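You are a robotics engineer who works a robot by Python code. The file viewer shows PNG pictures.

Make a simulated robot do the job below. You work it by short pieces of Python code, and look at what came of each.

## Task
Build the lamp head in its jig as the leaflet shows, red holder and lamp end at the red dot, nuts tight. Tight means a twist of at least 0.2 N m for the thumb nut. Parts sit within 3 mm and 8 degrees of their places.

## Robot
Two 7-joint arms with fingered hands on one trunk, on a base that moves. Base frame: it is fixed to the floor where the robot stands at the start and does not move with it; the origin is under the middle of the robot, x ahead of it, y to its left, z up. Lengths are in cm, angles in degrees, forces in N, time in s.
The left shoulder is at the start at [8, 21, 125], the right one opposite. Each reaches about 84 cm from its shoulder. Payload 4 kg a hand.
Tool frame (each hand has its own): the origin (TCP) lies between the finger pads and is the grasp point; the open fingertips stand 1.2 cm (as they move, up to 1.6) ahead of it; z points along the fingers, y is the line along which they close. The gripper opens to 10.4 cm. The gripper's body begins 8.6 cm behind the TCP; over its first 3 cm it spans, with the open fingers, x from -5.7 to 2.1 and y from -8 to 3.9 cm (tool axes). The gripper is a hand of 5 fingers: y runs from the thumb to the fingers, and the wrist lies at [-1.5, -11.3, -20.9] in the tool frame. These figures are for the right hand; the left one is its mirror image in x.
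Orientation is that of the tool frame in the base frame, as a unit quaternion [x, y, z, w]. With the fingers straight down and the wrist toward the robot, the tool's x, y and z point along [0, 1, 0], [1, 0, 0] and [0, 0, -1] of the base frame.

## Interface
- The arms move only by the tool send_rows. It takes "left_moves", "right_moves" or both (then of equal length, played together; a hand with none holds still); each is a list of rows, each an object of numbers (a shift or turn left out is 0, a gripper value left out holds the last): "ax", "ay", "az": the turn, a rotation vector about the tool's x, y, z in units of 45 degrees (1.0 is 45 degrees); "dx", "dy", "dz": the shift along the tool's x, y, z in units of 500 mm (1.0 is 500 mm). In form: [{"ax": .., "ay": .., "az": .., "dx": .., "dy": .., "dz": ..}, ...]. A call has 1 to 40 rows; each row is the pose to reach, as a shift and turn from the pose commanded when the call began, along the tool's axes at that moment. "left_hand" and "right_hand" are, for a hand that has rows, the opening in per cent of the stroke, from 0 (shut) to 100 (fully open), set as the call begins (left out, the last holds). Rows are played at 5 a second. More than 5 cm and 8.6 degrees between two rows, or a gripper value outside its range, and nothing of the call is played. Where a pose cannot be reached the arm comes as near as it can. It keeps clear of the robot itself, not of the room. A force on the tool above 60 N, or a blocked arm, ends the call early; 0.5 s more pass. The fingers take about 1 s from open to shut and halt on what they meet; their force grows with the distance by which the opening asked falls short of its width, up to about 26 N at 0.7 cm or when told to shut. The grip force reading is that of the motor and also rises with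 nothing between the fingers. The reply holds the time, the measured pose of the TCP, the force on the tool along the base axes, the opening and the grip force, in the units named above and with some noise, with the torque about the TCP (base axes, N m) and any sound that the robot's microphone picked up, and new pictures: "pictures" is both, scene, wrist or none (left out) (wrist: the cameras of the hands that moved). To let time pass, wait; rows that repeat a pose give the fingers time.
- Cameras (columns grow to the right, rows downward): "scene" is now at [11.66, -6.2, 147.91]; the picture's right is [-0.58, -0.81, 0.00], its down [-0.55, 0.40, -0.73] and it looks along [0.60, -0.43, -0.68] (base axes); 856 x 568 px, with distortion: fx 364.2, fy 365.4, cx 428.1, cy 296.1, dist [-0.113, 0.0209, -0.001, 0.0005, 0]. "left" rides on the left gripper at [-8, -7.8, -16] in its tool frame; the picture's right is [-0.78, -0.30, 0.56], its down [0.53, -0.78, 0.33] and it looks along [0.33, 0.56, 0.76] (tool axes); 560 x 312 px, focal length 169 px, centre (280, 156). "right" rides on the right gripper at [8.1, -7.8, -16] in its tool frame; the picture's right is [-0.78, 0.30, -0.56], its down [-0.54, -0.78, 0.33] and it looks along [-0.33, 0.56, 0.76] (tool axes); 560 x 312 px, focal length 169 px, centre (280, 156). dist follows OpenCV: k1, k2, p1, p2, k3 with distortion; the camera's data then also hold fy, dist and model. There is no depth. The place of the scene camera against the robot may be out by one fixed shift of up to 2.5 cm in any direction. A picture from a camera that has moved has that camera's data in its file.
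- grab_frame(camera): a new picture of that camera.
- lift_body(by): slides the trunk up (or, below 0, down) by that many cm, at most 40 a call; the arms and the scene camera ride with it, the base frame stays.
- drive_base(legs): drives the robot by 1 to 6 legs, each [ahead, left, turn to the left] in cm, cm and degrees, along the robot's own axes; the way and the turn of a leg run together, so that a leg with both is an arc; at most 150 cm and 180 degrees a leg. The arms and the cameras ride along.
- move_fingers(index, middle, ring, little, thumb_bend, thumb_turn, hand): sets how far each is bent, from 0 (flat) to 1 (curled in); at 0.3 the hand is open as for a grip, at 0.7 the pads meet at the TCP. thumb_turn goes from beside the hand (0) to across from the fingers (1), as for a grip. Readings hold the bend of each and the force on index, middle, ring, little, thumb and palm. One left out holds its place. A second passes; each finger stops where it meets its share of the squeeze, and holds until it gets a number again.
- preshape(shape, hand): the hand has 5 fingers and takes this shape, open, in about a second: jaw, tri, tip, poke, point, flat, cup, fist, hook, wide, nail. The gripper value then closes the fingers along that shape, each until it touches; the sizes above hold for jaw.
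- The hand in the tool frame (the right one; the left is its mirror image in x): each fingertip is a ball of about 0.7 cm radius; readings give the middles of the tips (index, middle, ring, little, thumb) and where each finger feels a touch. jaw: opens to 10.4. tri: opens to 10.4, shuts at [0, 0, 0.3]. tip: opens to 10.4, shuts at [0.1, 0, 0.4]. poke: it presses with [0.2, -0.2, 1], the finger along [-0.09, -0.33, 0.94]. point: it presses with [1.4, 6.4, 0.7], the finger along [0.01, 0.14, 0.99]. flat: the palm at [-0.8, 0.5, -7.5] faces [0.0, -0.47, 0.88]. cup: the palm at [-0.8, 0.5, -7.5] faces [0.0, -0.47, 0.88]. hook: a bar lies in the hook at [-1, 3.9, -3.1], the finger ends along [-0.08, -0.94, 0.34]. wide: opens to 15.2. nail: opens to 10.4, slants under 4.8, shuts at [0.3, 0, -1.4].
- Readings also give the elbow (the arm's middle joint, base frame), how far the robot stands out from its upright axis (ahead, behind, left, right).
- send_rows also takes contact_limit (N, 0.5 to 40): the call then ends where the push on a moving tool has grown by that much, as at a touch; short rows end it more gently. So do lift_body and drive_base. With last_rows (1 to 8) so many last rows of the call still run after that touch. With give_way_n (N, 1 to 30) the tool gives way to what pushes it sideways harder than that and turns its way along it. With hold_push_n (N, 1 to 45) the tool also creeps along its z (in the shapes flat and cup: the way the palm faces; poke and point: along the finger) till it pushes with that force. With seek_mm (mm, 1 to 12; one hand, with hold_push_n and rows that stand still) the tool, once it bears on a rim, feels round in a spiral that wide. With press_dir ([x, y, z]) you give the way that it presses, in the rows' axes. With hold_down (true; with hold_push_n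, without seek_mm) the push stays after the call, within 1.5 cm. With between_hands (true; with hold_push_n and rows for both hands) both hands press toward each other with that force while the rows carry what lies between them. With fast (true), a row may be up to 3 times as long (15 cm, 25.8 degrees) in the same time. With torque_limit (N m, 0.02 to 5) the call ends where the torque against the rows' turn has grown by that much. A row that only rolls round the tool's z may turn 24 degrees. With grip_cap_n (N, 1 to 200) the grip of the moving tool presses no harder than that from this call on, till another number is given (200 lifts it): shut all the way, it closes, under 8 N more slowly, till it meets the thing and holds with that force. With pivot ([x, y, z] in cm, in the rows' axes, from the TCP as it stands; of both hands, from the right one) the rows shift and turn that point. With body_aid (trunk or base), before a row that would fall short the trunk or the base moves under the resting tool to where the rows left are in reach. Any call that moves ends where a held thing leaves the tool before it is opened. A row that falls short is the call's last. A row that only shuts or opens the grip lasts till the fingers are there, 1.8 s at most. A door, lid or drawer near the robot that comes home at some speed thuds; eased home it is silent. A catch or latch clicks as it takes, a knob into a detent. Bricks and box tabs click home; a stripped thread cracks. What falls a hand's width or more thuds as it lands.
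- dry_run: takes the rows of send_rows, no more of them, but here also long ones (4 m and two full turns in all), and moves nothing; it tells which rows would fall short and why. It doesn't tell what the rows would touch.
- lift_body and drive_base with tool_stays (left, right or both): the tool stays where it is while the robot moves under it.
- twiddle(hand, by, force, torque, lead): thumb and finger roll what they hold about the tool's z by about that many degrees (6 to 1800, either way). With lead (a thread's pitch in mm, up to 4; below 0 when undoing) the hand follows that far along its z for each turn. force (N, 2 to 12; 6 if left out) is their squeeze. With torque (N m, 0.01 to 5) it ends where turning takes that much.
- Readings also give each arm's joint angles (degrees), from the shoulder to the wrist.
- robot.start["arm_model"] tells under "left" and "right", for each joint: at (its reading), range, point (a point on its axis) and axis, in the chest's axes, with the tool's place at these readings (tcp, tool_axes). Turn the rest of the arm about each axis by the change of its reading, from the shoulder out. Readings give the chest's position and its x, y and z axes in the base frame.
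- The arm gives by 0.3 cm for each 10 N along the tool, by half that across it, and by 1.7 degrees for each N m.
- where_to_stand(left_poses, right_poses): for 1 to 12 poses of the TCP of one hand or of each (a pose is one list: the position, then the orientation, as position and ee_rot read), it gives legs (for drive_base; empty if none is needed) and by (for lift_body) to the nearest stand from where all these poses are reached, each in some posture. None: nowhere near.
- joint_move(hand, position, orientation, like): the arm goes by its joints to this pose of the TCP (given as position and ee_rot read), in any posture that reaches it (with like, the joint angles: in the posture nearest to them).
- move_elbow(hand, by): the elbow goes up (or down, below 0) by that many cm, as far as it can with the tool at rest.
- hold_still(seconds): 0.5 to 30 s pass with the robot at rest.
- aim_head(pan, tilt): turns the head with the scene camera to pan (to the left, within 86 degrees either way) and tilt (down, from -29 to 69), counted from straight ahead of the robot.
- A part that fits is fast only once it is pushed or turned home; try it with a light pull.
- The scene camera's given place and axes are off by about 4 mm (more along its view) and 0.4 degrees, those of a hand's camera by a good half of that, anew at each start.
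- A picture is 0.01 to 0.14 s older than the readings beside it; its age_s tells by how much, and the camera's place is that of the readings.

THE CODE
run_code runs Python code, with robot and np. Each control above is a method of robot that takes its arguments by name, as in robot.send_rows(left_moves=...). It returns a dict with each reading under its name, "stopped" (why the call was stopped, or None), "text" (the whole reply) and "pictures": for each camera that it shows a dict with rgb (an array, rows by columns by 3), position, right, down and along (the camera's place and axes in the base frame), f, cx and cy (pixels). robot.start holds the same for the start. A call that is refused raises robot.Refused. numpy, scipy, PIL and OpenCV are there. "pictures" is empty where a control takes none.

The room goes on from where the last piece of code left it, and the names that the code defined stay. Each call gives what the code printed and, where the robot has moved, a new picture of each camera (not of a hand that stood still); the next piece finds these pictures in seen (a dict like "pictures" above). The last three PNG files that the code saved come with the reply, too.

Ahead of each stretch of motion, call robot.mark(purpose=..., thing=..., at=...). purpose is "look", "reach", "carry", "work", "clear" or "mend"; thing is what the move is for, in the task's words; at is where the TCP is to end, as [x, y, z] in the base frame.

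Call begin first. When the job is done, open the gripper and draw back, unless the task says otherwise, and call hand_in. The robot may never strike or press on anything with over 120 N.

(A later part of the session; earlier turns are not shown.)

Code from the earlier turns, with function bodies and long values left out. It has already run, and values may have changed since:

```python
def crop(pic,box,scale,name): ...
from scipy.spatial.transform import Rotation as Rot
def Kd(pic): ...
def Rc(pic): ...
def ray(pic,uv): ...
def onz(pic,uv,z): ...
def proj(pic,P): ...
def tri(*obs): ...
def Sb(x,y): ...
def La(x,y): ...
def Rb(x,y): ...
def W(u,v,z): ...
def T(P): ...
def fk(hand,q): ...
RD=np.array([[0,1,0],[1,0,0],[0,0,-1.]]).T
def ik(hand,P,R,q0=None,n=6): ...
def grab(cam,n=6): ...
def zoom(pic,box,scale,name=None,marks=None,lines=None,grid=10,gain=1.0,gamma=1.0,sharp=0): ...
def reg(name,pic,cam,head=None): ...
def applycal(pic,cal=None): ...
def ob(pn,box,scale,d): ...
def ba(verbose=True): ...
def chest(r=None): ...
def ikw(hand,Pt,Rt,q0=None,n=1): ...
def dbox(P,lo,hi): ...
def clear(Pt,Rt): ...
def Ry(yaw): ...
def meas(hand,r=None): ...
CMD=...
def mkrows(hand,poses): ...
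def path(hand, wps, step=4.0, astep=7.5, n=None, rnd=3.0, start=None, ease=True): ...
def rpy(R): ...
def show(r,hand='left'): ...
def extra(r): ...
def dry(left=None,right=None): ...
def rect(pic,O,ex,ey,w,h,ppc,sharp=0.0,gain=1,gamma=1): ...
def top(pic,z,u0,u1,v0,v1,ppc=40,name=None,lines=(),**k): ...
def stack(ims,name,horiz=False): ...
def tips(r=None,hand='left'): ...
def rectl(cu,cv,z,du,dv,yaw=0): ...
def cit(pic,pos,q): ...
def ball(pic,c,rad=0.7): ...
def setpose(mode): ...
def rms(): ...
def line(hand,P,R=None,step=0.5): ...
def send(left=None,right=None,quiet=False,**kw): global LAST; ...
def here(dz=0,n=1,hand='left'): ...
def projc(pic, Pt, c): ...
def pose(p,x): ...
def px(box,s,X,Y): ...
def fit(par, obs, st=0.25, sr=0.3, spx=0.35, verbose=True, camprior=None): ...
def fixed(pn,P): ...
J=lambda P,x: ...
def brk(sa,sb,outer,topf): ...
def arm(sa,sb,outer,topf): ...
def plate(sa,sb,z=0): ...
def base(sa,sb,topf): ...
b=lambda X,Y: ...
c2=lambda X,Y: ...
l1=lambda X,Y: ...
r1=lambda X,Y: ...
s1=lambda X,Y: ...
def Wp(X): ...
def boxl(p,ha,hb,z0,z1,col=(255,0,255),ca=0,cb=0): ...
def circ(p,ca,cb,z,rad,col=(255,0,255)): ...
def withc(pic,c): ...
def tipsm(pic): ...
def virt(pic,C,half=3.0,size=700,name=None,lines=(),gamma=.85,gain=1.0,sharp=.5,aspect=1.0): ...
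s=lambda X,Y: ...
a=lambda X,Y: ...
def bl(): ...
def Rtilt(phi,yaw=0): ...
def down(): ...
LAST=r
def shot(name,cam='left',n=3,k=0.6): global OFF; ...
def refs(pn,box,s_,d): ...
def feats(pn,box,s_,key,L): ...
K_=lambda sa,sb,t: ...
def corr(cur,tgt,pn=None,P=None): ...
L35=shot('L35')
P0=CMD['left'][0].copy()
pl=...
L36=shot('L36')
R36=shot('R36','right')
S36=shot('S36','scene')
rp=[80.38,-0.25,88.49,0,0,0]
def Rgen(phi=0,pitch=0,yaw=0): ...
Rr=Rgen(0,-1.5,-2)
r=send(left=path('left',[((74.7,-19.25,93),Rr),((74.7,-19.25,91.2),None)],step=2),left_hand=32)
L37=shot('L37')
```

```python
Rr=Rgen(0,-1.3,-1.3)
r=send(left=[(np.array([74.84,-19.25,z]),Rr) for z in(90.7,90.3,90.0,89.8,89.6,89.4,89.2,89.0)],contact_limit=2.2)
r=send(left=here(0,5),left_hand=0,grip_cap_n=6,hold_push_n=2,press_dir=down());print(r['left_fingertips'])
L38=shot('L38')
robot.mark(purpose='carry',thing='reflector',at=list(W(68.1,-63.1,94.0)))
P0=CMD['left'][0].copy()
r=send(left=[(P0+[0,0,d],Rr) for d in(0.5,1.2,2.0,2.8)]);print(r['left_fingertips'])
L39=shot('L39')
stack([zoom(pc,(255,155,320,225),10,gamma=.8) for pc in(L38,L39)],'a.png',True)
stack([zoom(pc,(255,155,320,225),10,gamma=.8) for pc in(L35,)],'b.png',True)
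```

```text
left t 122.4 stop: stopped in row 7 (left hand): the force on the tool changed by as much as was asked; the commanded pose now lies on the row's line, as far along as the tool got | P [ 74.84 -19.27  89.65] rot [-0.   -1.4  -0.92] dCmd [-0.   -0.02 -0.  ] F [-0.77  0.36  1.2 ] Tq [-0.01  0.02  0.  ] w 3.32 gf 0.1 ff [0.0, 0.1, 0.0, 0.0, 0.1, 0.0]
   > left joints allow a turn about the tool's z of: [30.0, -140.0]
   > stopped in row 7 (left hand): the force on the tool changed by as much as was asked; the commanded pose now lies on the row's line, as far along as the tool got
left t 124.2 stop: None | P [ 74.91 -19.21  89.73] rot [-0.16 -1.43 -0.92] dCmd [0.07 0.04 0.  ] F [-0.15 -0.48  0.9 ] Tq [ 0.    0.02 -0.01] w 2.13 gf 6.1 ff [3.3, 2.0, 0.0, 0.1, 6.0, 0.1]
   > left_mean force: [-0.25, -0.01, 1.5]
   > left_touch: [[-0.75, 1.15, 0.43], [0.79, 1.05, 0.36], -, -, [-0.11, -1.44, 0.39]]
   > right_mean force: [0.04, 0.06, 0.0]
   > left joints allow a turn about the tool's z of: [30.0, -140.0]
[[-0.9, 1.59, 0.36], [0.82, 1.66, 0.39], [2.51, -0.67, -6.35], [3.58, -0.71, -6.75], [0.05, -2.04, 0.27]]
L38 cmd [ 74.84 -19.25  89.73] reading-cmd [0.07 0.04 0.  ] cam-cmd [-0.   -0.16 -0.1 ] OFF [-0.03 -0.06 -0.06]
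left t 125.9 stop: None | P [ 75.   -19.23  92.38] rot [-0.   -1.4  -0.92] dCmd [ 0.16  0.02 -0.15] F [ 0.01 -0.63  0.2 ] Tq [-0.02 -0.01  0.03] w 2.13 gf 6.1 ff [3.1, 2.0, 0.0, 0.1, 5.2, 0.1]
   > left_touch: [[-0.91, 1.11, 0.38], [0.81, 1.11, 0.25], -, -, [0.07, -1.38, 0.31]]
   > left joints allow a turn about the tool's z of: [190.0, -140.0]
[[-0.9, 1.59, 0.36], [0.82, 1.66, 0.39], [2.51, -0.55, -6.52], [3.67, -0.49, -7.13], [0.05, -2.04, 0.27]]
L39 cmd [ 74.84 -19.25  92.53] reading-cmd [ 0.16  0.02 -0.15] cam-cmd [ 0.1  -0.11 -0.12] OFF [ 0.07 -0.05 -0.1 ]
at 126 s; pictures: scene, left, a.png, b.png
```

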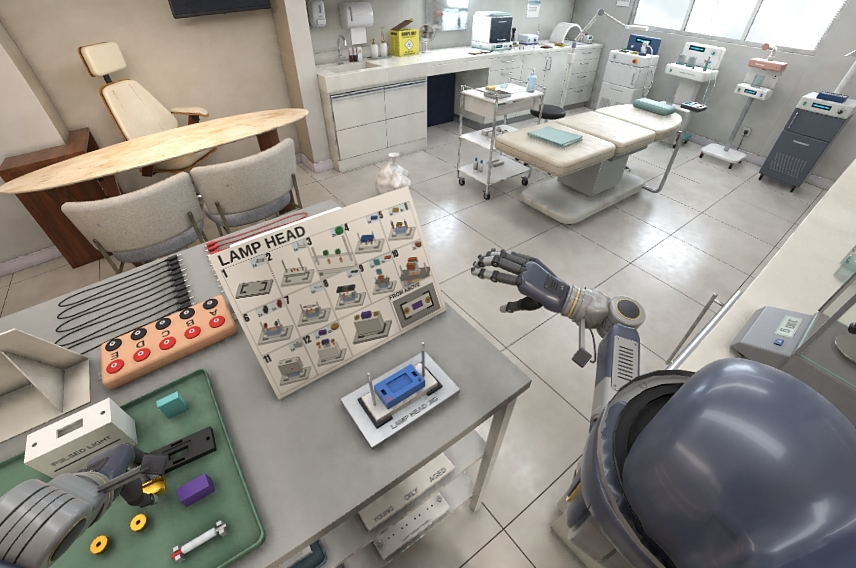

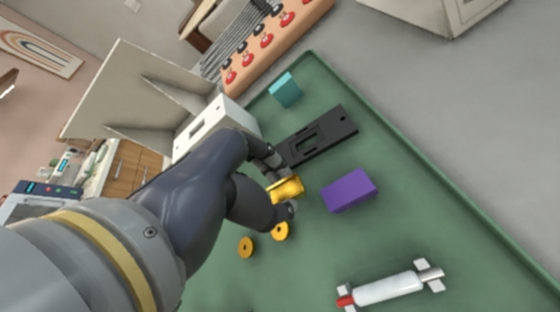

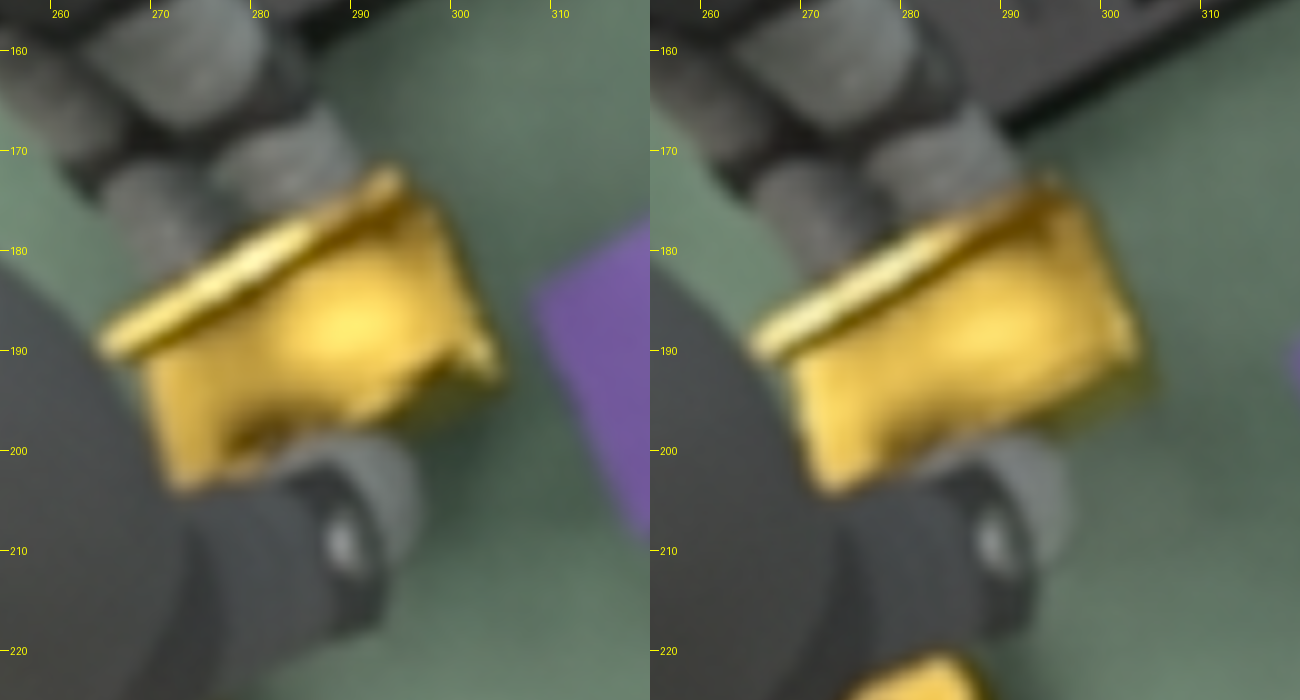

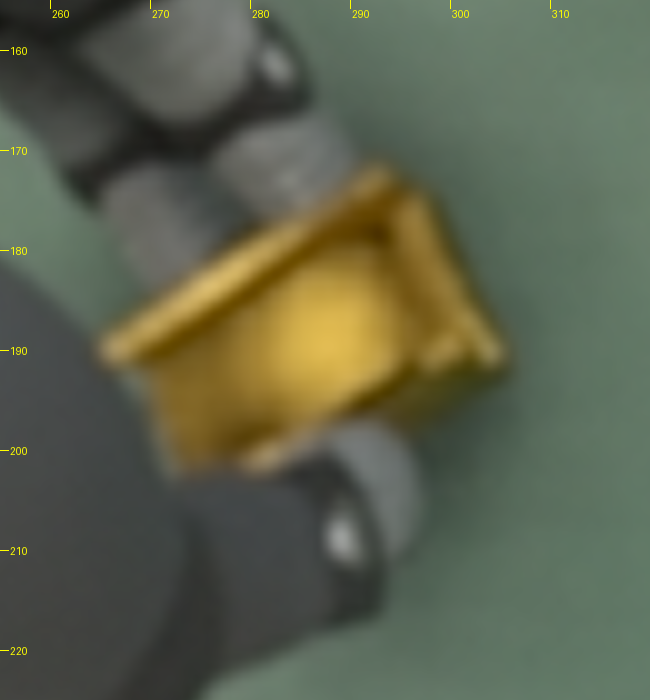

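```python
pl=path('left',[((74,-21,93.8),None),((68.5,-40,93.8),Rgen(0,-1.3,-0.3))],step=3.2,rnd=2)
r=send(left=pl);print(r['left_fingertips'])
L40=shot('L40')
stack([zoom(pc,(255,155,320,225),10,gamma=.8) for pc in(L39,L40)],'a.png',True)
```

```text
left t 128.1 stop: None | P [ 68.6  -39.93  93.49] rot [ 0.22 -1.28 -0.41] dCmd [ 0.1   0.07 -0.31] F [ 1.22  0.44 -0.4 ] Tq [0.01 0.03 0.03] w 2.02 gf 5.9 ff [2.9, 1.8, 0.1, 0.0, 4.8, 0.0]
   > left_touch: [[-0.86, 1.1, 0.42], [0.9, 1.1, 0.41], -, -, [0.07, -1.46, 0.3]]
   > left joints allow a turn about the tool's z of: [230.0, -100.0]
[[-0.9, 1.59, 0.36], [0.96, 1.7, 0.31], [2.51, -0.55, -6.52], [3.67, -0.49, -7.13], [0.05, -2.04, 0.27]]
L40 cmd [ 68.5 -40.   93.8] reading-cmd [ 0.1   0.07 -0.31] cam-cmd [ 0.03 -0.28 -0.1 ] OFF [ 0.07 -0.08 -0.17]
at 128 s; pictures: scene, left, a.png
```

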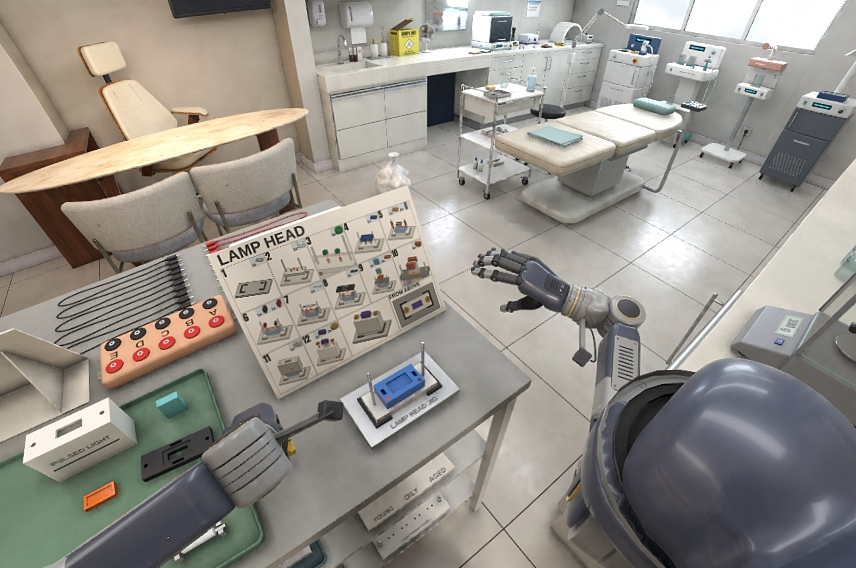

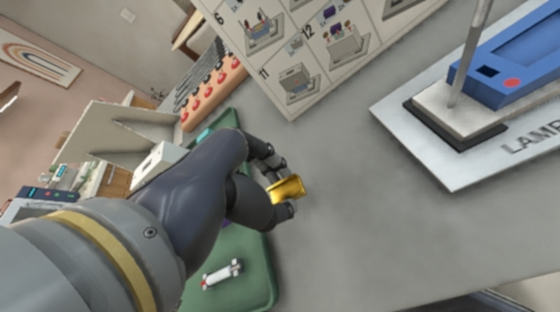

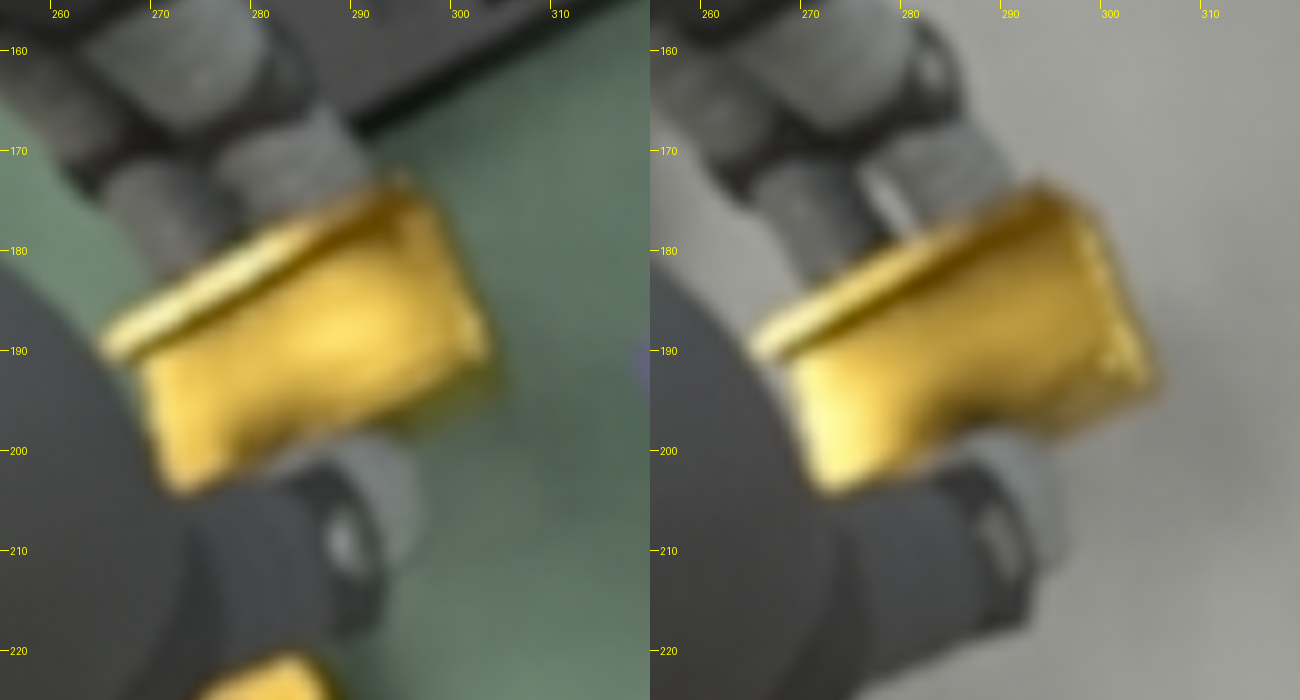

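```python
pl=path('left',[((68.3,-50,103.2),None),((68.1,-63.05,103.2),None),((68.1,-63.05,95.3),None)],step=3.2,rnd=1.8)
r=send(left=pl);assert not r['stopped']
L41=shot('L41');R41=shot('R41','right')
zoom(L41,(240,120,370,235),9,'a.png');zoom(R41,(0,55,180,190),7,'b.png')
```

```text
left t 131.6 stop: None | P [ 68.37 -62.99  94.96] rot [ 0.12 -1.62 -0.09] dCmd [ 0.27  0.06 -0.34] F [ 0.34 -1.26 -0.6 ] Tq [-0.02  0.02 -0.03] w 1.96 gf 5.6 ff [2.9, 2.0, 0.0, 0.0, 5.0, 0.0]
   > left_touch: [[-0.76, 1.13, 0.35], [0.83, 1.14, 0.47], -, -, [0.04, -1.41, 0.32]]
   > left joints allow a turn about the tool's z of: [130.0, -50.0]
L41 cmd [ 68.1  -63.05  95.3 ] reading-cmd [ 0.27  0.06 -0.34] cam-cmd [ 0.17 -0.11 -0.41] OFF [ 0.16 -0.05 -0.29]
at 132 s; pictures: scene, left, a.png, b.png
```

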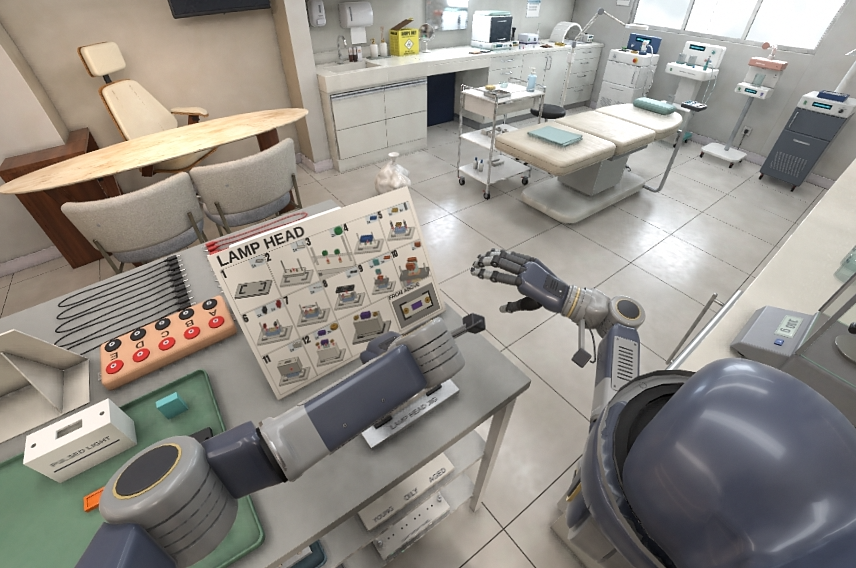

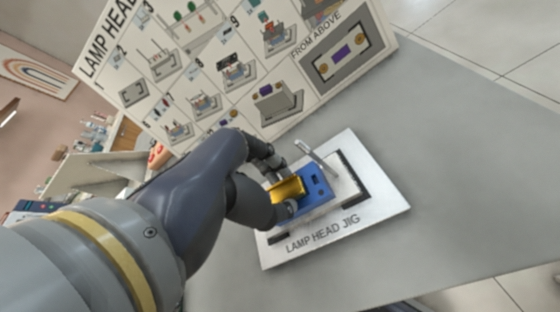

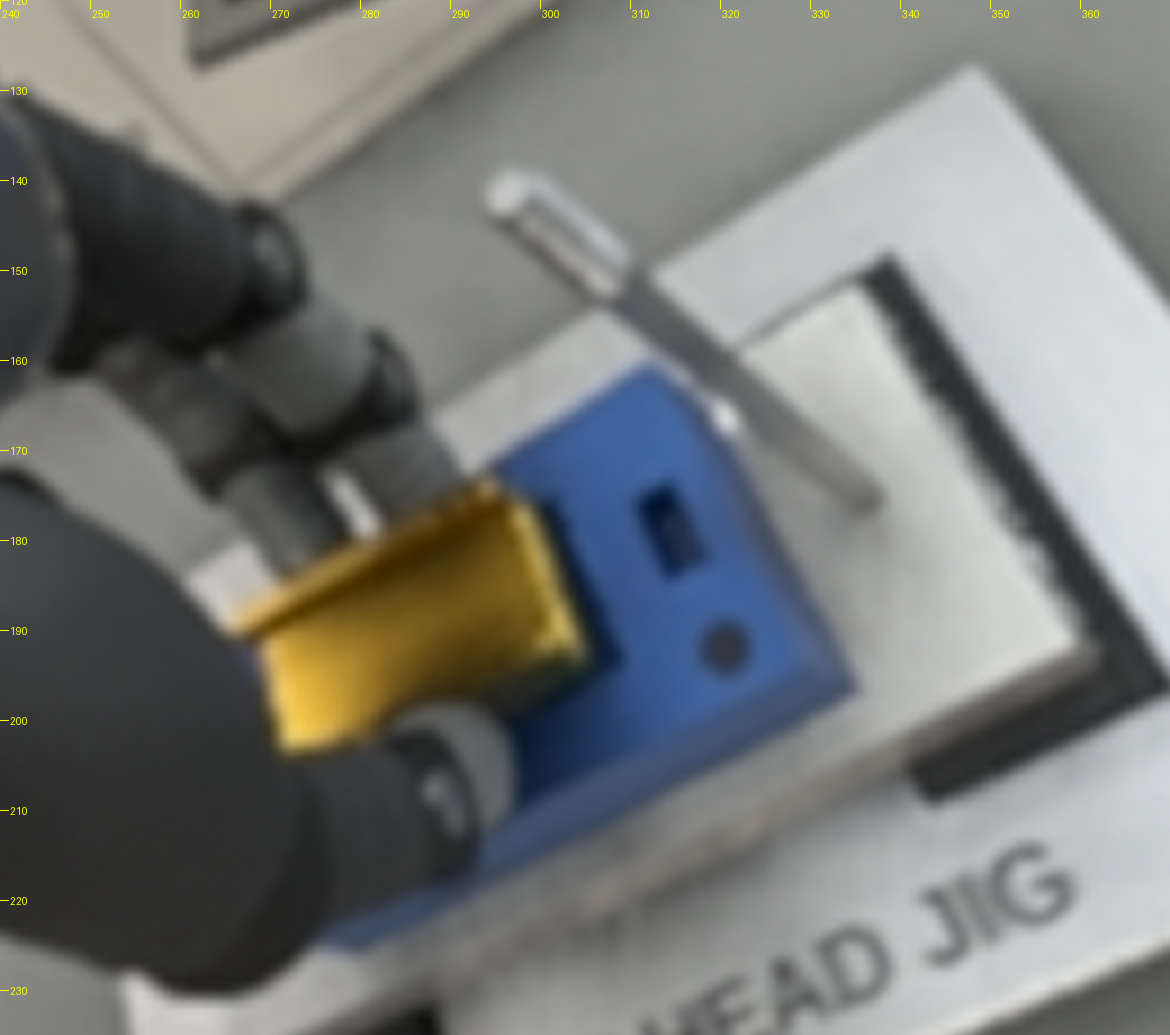

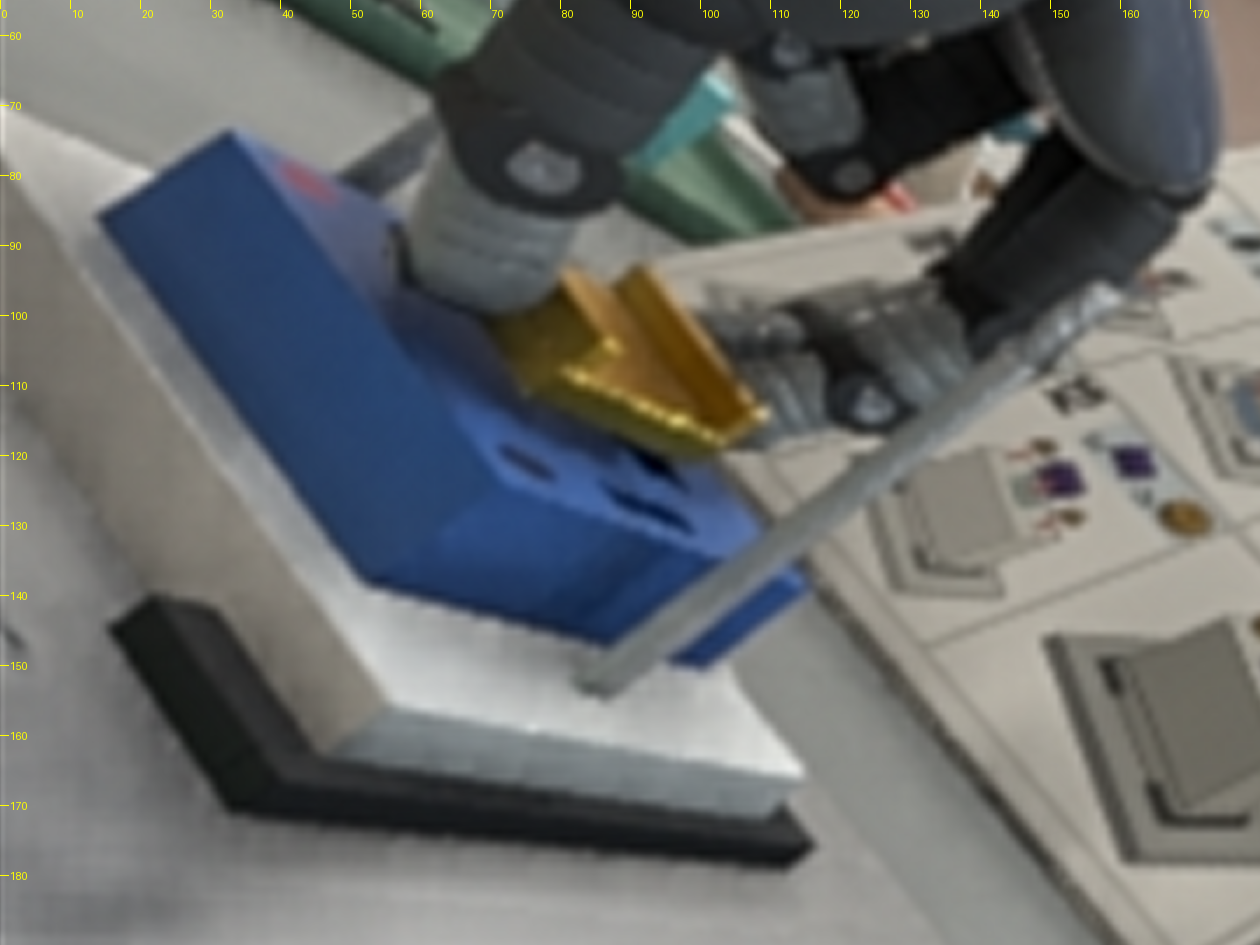

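```python
kh=2.17
blk=lambda sa,sb,t:[sa*2.28,sb*4.19,t*kh]
o=refs('L41',(240,120),9,{'pBR':(974,62),'kBR':(890,250),'bBR':(857,283),'bFR':(1083,637),'rR0':(864,500),'rR1':(507,196)})
o+=refs('R41',(0,55),7,{'kFR0':(230,809),'kBR':(817,845),'kBR0':(789,869),'kArm0':(106,629),'bFR':(391,703),'bBR':(807,776),'rR0':(595,686),'rR1':(1109,294)})
o+=feats('L41',(240,120),9,'K',[(blk(1,-1,1),(652,360)),(blk(-1,-1,1),(813,676)),(blk(-1,-1,0),(860,690)),(blk(-1,1,0),(357,955)),([-1.7,-3.4,kh],(725,648)),([0,-3.4,kh],(671,530)),([1.27,-2.18,kh],(553,497)),([-1.27,-2.18,kh],(624,660))])
o+=feats('R41',(0,55),7,'K',[(blk(-1,1,0),(97,215)),(blk(-1,1,1),(231,128)),(blk(-1,-1,0),(366,580)),(blk(-1,-1,1),(503,482)),(blk(1,-1,0),(704,668)),(blk(1,-1,1),(809,591)),([-1.7,-3.4,kh],(527,463)),([0,-3.4,kh],(648,507)),([-1.7,3.4,kh],(309,184))])
F_=lambda sa,sb,t:(lambda P:[sa*1.2,sb*2.1,t*P['h']])
o+=feats('L41',(240,120),9,'F',[(F_(1,1,1),(226,620)),(F_(1,-1,1),(488,475)),(F_(-1,-1,0),(597,668))])
o+=feats('R41',(0,55),7,'F',[(F_(1,1,1),(643,262)),(F_(1,-1,1),(770,410)),(F_(1,-1,0),(707,463)),(F_(-1,-1,0),(523,392)),(F_(-1,-1,1),(603,343))])
P41=fit({'K':([68,-62.71,91,0,0,-.1],[.15,.15,.05,.1,.1,1]),'F':([68,-62.7,93.7,0,0,0],[1,1,1,4,4,3]),'h':(1.1,.1)},o)
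CL_=P41['@L41'].copy();CR_=P41['@R41'].copy();KP=P41['K'].copy()
Ls=boxl(P41['F'],1.2,2.1,0,P41['h'])+boxl(KP,1.27,2.18,kh,kh,(0,255,255))
stack([virt(fixed(n,P41),(68,-62.7,93.8),3,700,lines=Ls) for n in('L41','R41')],'a.png',True)
```

```text
K [ 68.04 -62.75  91.03  -0.02  -0.04  -0.03] +- [0.03 0.03 0.03 0.09 0.1  0.22]
F [ 68.   -62.63  93.73   1.    -3.72  -1.64] +- [0.04 0.04 0.05 0.76 0.82 0.5 ]
h 1.29 +- 0.04
@L41 [-0.08  0.11  0.1  -0.02 -0.06  0.04] +- [0.07 0.06 0.06 0.15 0.17 0.19]
@R41 [ 0.14  0.08 -0.02 -0.21 -0.14 -0.1 ] +- [0.07 0.08 0.09 0.16 0.16 0.18]
res [('L41', 0.4), ('L41', 0.1), ('L41', 0.2), ('L41', 0.9), ('L41', 0.4), ('L41', 0.2), ('R41', 0.5), ('R41', 0.3), ('R41', 0.2), ('R41', 0.2), ('R41', 0.5), ('R41', 0.3), ('R41', 0.6), ('R41', 0.3), ('L41', 0.1), ('L41', 1.4), ('L41', 0.4), ('L41', 0.2), ('L41', 0.1), ('L41', 0.1), ('L41', 0.3), ('L41', 0.4), ('R41', 0.1), ('R41', 0.2), ('R41', 0.3), ('R41', 0.3), ('R41', 0.3), ('R41', 0.4), ('R41', 0.1), ('R41', 0.1), ('R41', 0.1), ('L41', 0.4), ('L41', 0.3), ('L41', 0.1), ('R41', 0.7), ('R41', 0.6), ('R41', 0.4), ('R41', 1.1), ('R41', 0.2)]
at 132 s; pictures: a.png
```

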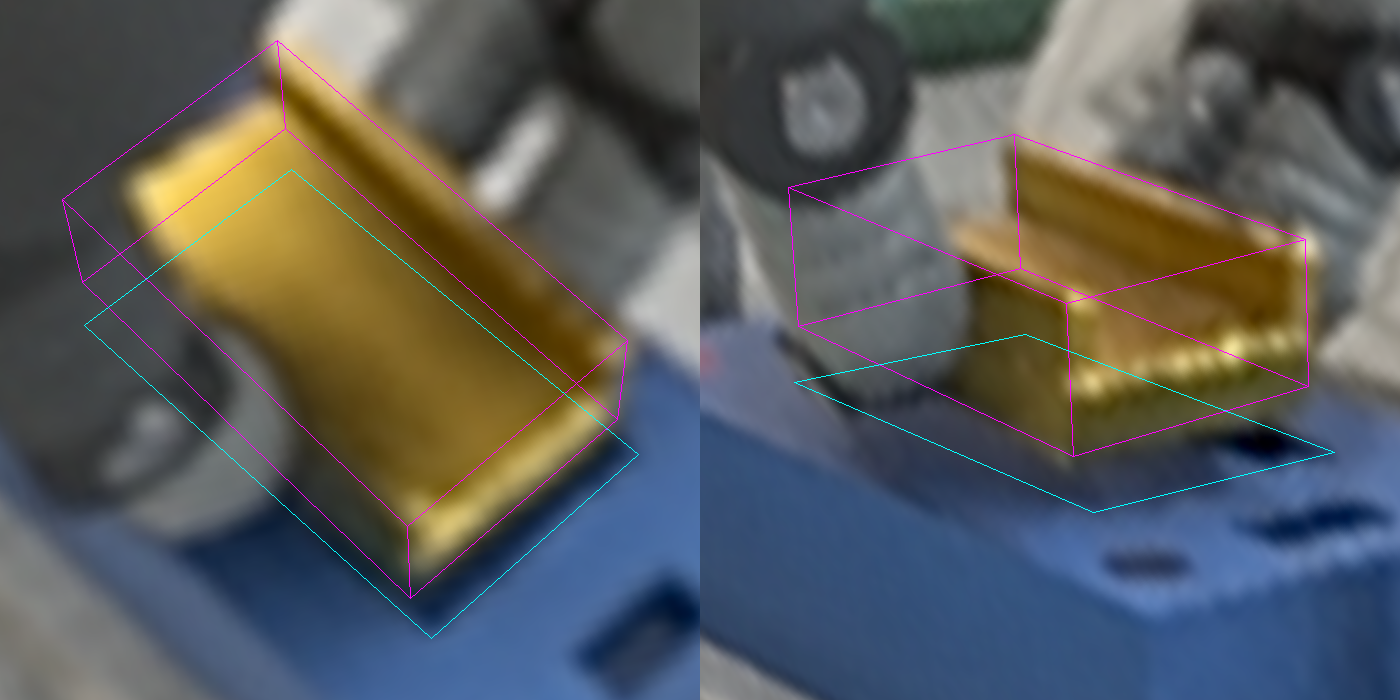

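```python
Pn,Rn=corr(P41['F'],[68.04,-62.75,93.2,0.3,-1.5,-0.2],'L41',P41);print(Pn,rpy(Rn))
r=send(left=[(Pn+[0,0,d],Rn) for d in (0.45,0.35,0.2,0.05,-0.1,-0.25,-0.4,-0.55,-0.7)],contact_limit=2.2)
L42=shot('L42');R42=shot('R42','right')
FP=[68.04,-62.75,92.8,0,0,0]
Ls=boxl(KP,1.27,2.18,kh,kh,(0,255,255))
stack([virt(withc(L42,CL_),(68,-62.7,93.5),3,700,lines=Ls),virt(withc(R42,CR_),(68,-62.7,93.5),3,700,lines=Ls)],'a.png',True)
```

```text
[ 68.2  -63.15  94.76] [-0.71  0.91  1.14]
left t 133.4 stop: stopped in row 7 (left hand): the force on the tool changed by as much as was asked; the commanded pose now lies on the row's line, as far along as the tool got | P [ 68.38 -63.22  94.62] rot [-0.52  0.65  1.31] dCmd [ 0.18 -0.07 -0.  ] F [ 0.56  0.52 -0.3 ] Tq [0.02 0.01 0.03] w 1.95 gf 6.0 ff [3.0, 2.0, 0.0, 0.0, 5.4, 0.0]
   > left_touch: [[-0.78, 1.05, 0.36], [0.91, 1.12, 0.43], -, -, [0.0, -1.54, 0.34]]
   > left joints allow a turn about the tool's z of: [130.0, -40.0]
   > stopped in row 7 (left hand): the force on the tool changed by as much as was asked; the commanded pose now lies on the row's line, as far along as the tool got
L42 cmd [ 68.2  -63.15  94.62] reading-cmd [ 0.18 -0.07 -0.  ] cam-cmd [ 0.12 -0.18 -0.1 ] OFF [ 0.15 -0.1  -0.15]
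at 133 s; pictures: scene, left, a.png
```

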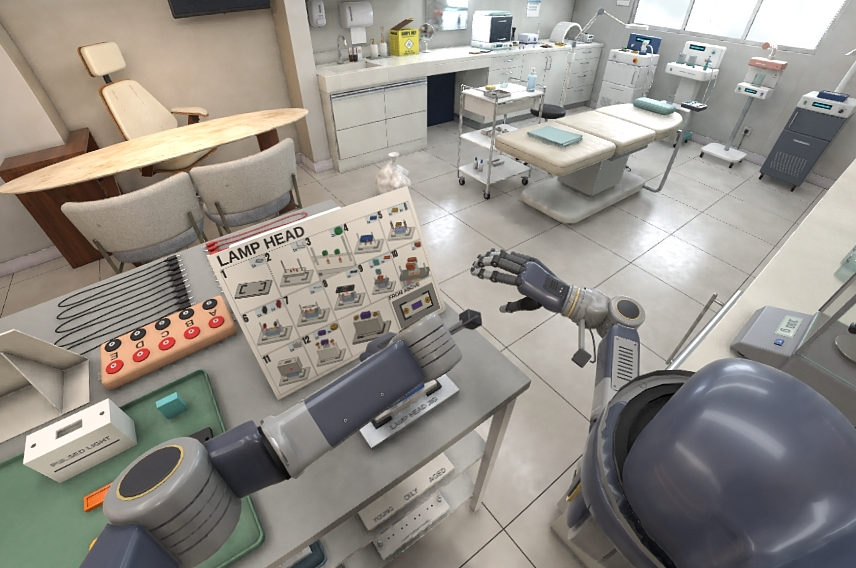

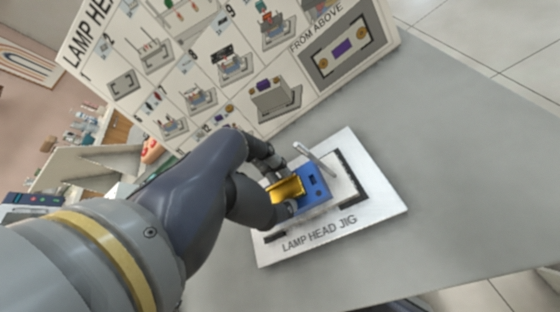

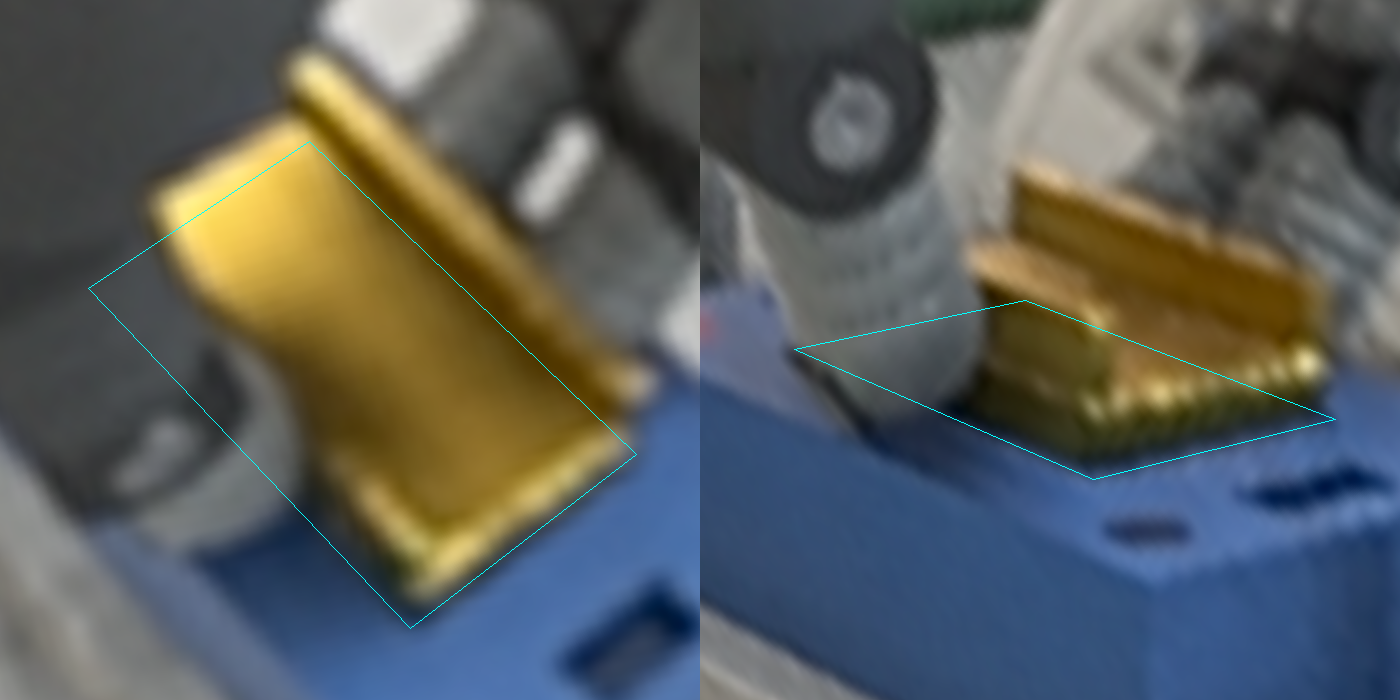

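```python
zoom(L42,(255,155,345,230),13,'a.png',gamma=.8);zoom(R42,(45,80,125,150),14,'b.png',gamma=.7)
```

```text
at 133 s; pictures: a.png, b.png
```

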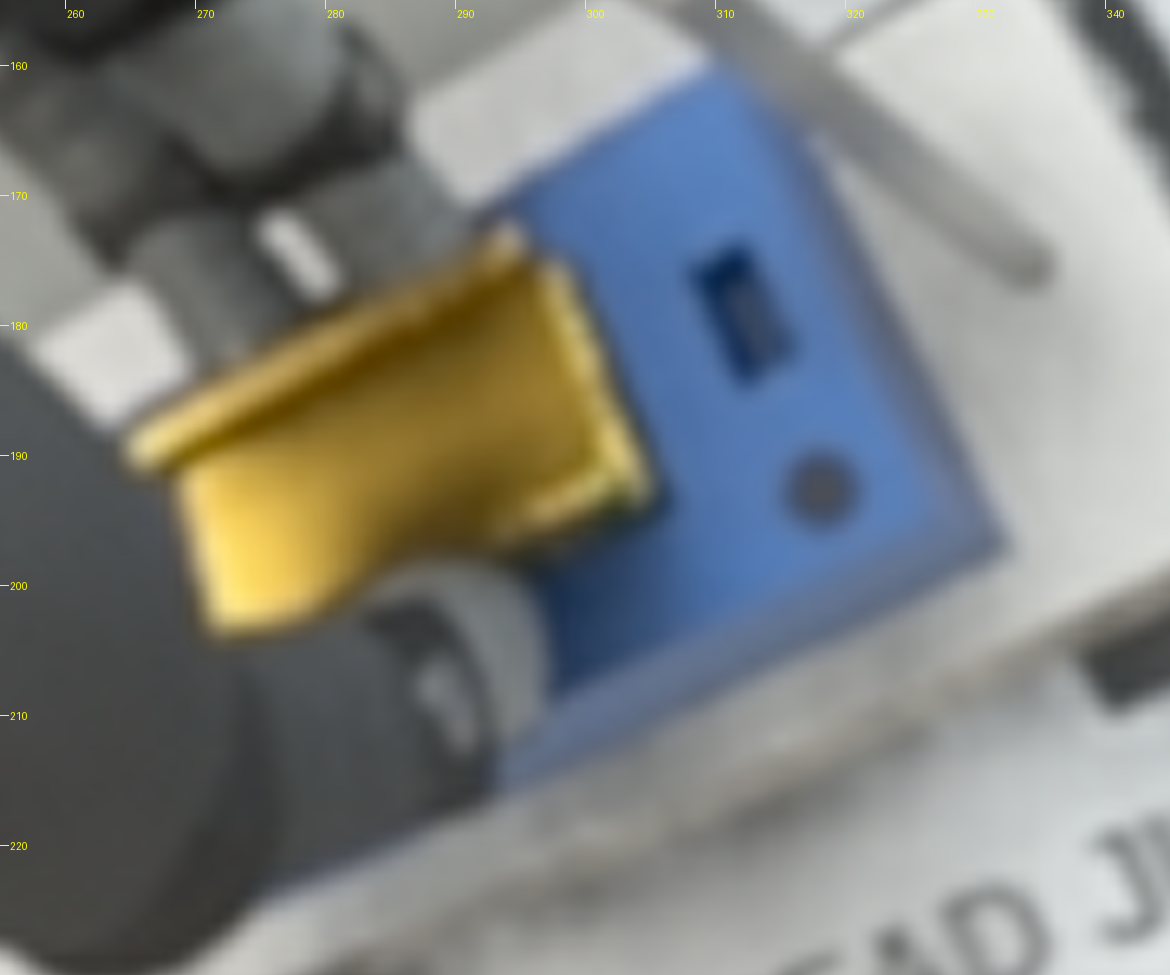

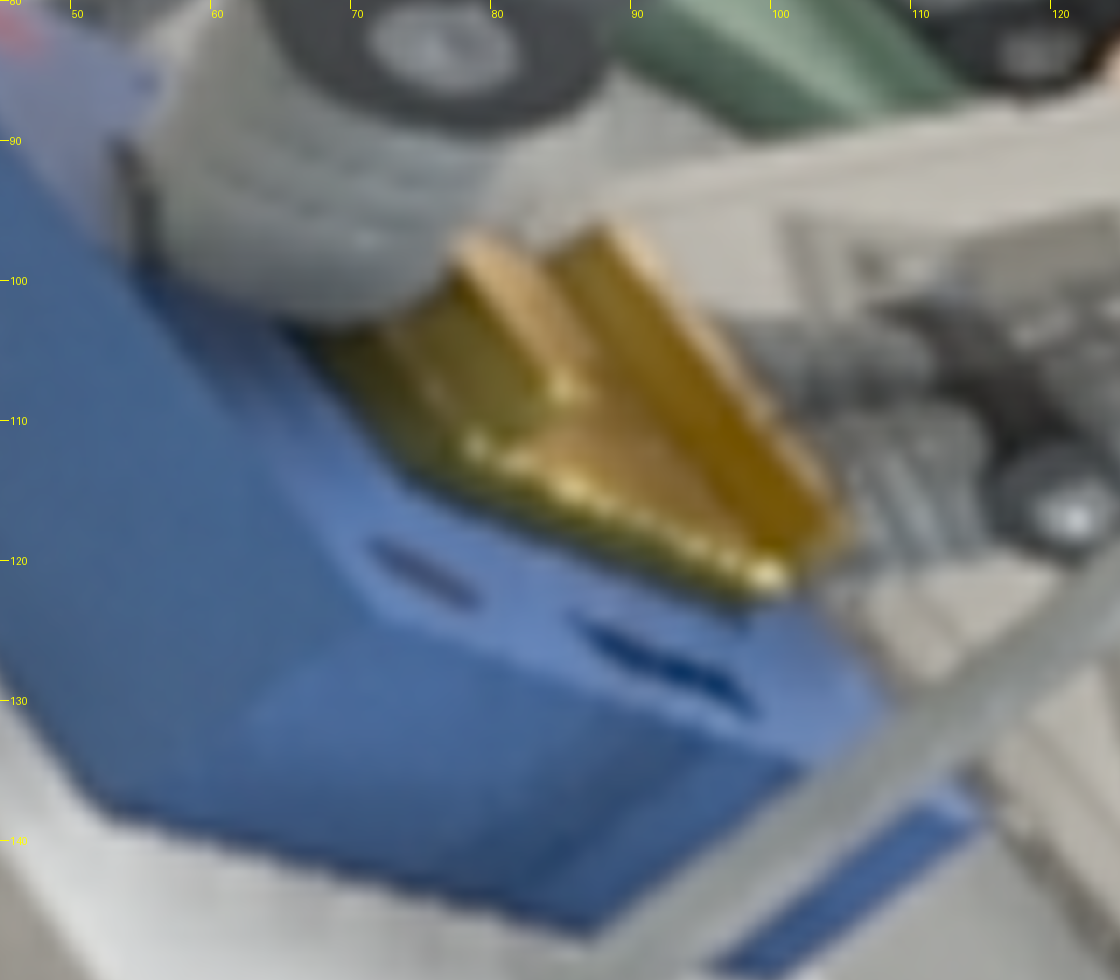

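```python
robot.mark(purpose='clear',thing='reflector',at=list(W(68.2,-63.1,103)))
r=send(left=here(0.05,3),left_hand=36)
L43=shot('L43');R43=shot('R43','right')
Ls=boxl(KP,1.27,2.18,kh,kh,(0,255,255))+boxl([68.04,-62.75,92.8,0,0,0],1.2,2.1,1.29,1.29)
stack([virt(withc(L43,CL_),(68,-62.7,93.5),3,700,lines=Ls),virt(withc(R43,CR_),(68,-62.7,93.5),3,700,lines=Ls)],'a.png',True)
```

```text
left t 135.3 stop: None | P [ 68.38 -63.23  94.62] rot [-0.52  0.65  1.31] dCmd [ 0.18 -0.08 -0.05] F [-0.48  0.15  0.  ] Tq [-0.01  0.04 -0.01] w 3.57 gf 0.2 ff [0.0, 0.1, 0.0, 0.0, 0.1, 0.1]
   > left_mean force: [0.21, 0.14, -0.08]
   > right_mean force: [-0.32, 0.21, -0.13]
   > left joints allow a turn about the tool's z of: [130.0, -40.0]
L43 cmd [ 68.2  -63.15  94.67] reading-cmd [ 0.18 -0.08 -0.05] cam-cmd [ 0.12 -0.19 -0.15] OFF [ 0.15 -0.12 -0.12]
at 135 s; pictures: scene, left, a.png
```

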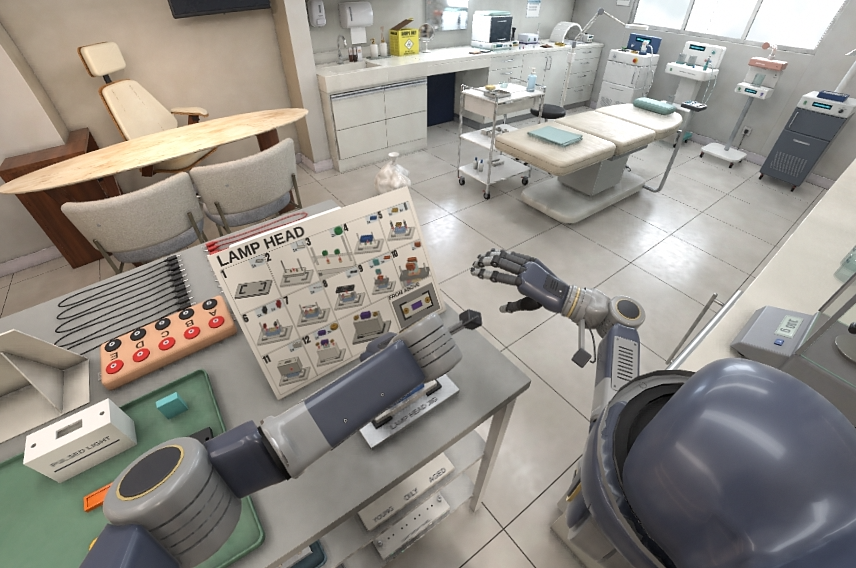

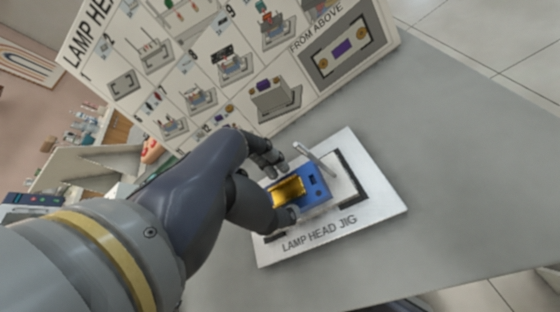

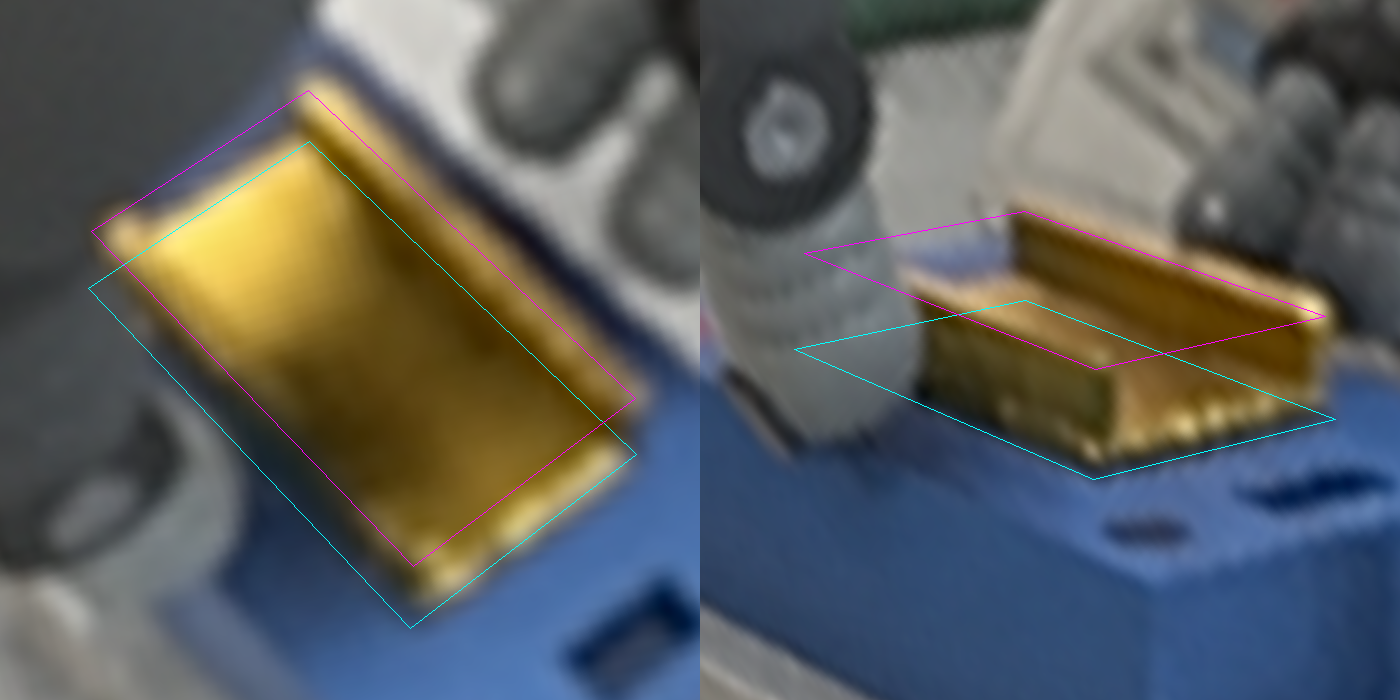

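```python
robot.mark(purpose='reach',thing='first spacer',at=list(W(71.8,9.55,92.2)))
P0=CMD['left'][0].copy();OFF=np.array([0.1,-0.08,-0.12])
pl=path('left',[((P0[0],P0[1],97),Ry(0)),((P0[0],P0[1],103.8),None),((69,-44,103.8),None),((71.7,7,99.5),None),((71.7,9.6,97.5),None),((71.7,9.6,94.8),None)],rnd=2)
r=send(left=pl);assert not r['stopped'];print(r['left_fingertips'])
L44=shot('L44');R44=shot('R44','right');print(tipsm(L44)[[0,1,4]])
top(L44,92.85,68,76,6,17,100,'a.png',gamma=.8)
zoom(L44,(180,190,400,312),6,'b.png',gamma=.8,sharp=.6)
```

```text
left t 140.9 stop: None | P [71.56  9.69 94.77] rot [-0.1  -0.35  0.16] dCmd [-0.14  0.09 -0.03] F [ 0.07 -0.5  -0.5 ] Tq [ 0.01  0.03 -0.02] w 3.57 gf 0.0 ff [0.1, 0.0, 0.0, 0.0, 0.0, 0.0]
   > left joints allow a turn about the tool's z of: [100.0, -180.0]
[[-0.95, 2.48, 0.4], [0.91, 2.58, 0.36], [2.45, -0.71, -5.56], [3.55, -0.86, -6.22], [-0.03, -2.78, 0.3]]
L44 cmd [71.7  9.6 94.8] reading-cmd [-0.14  0.09 -0.03] cam-cmd [-0.12 -0.06 -0.02] OFF [-0.04 -0.02 -0.06]
[[74.15  8.64 94.35]
 [74.24 10.5  94.39]
 [68.88  9.53 94.42]]
at 141 s; pictures: scene, left, a.png, b.png
```

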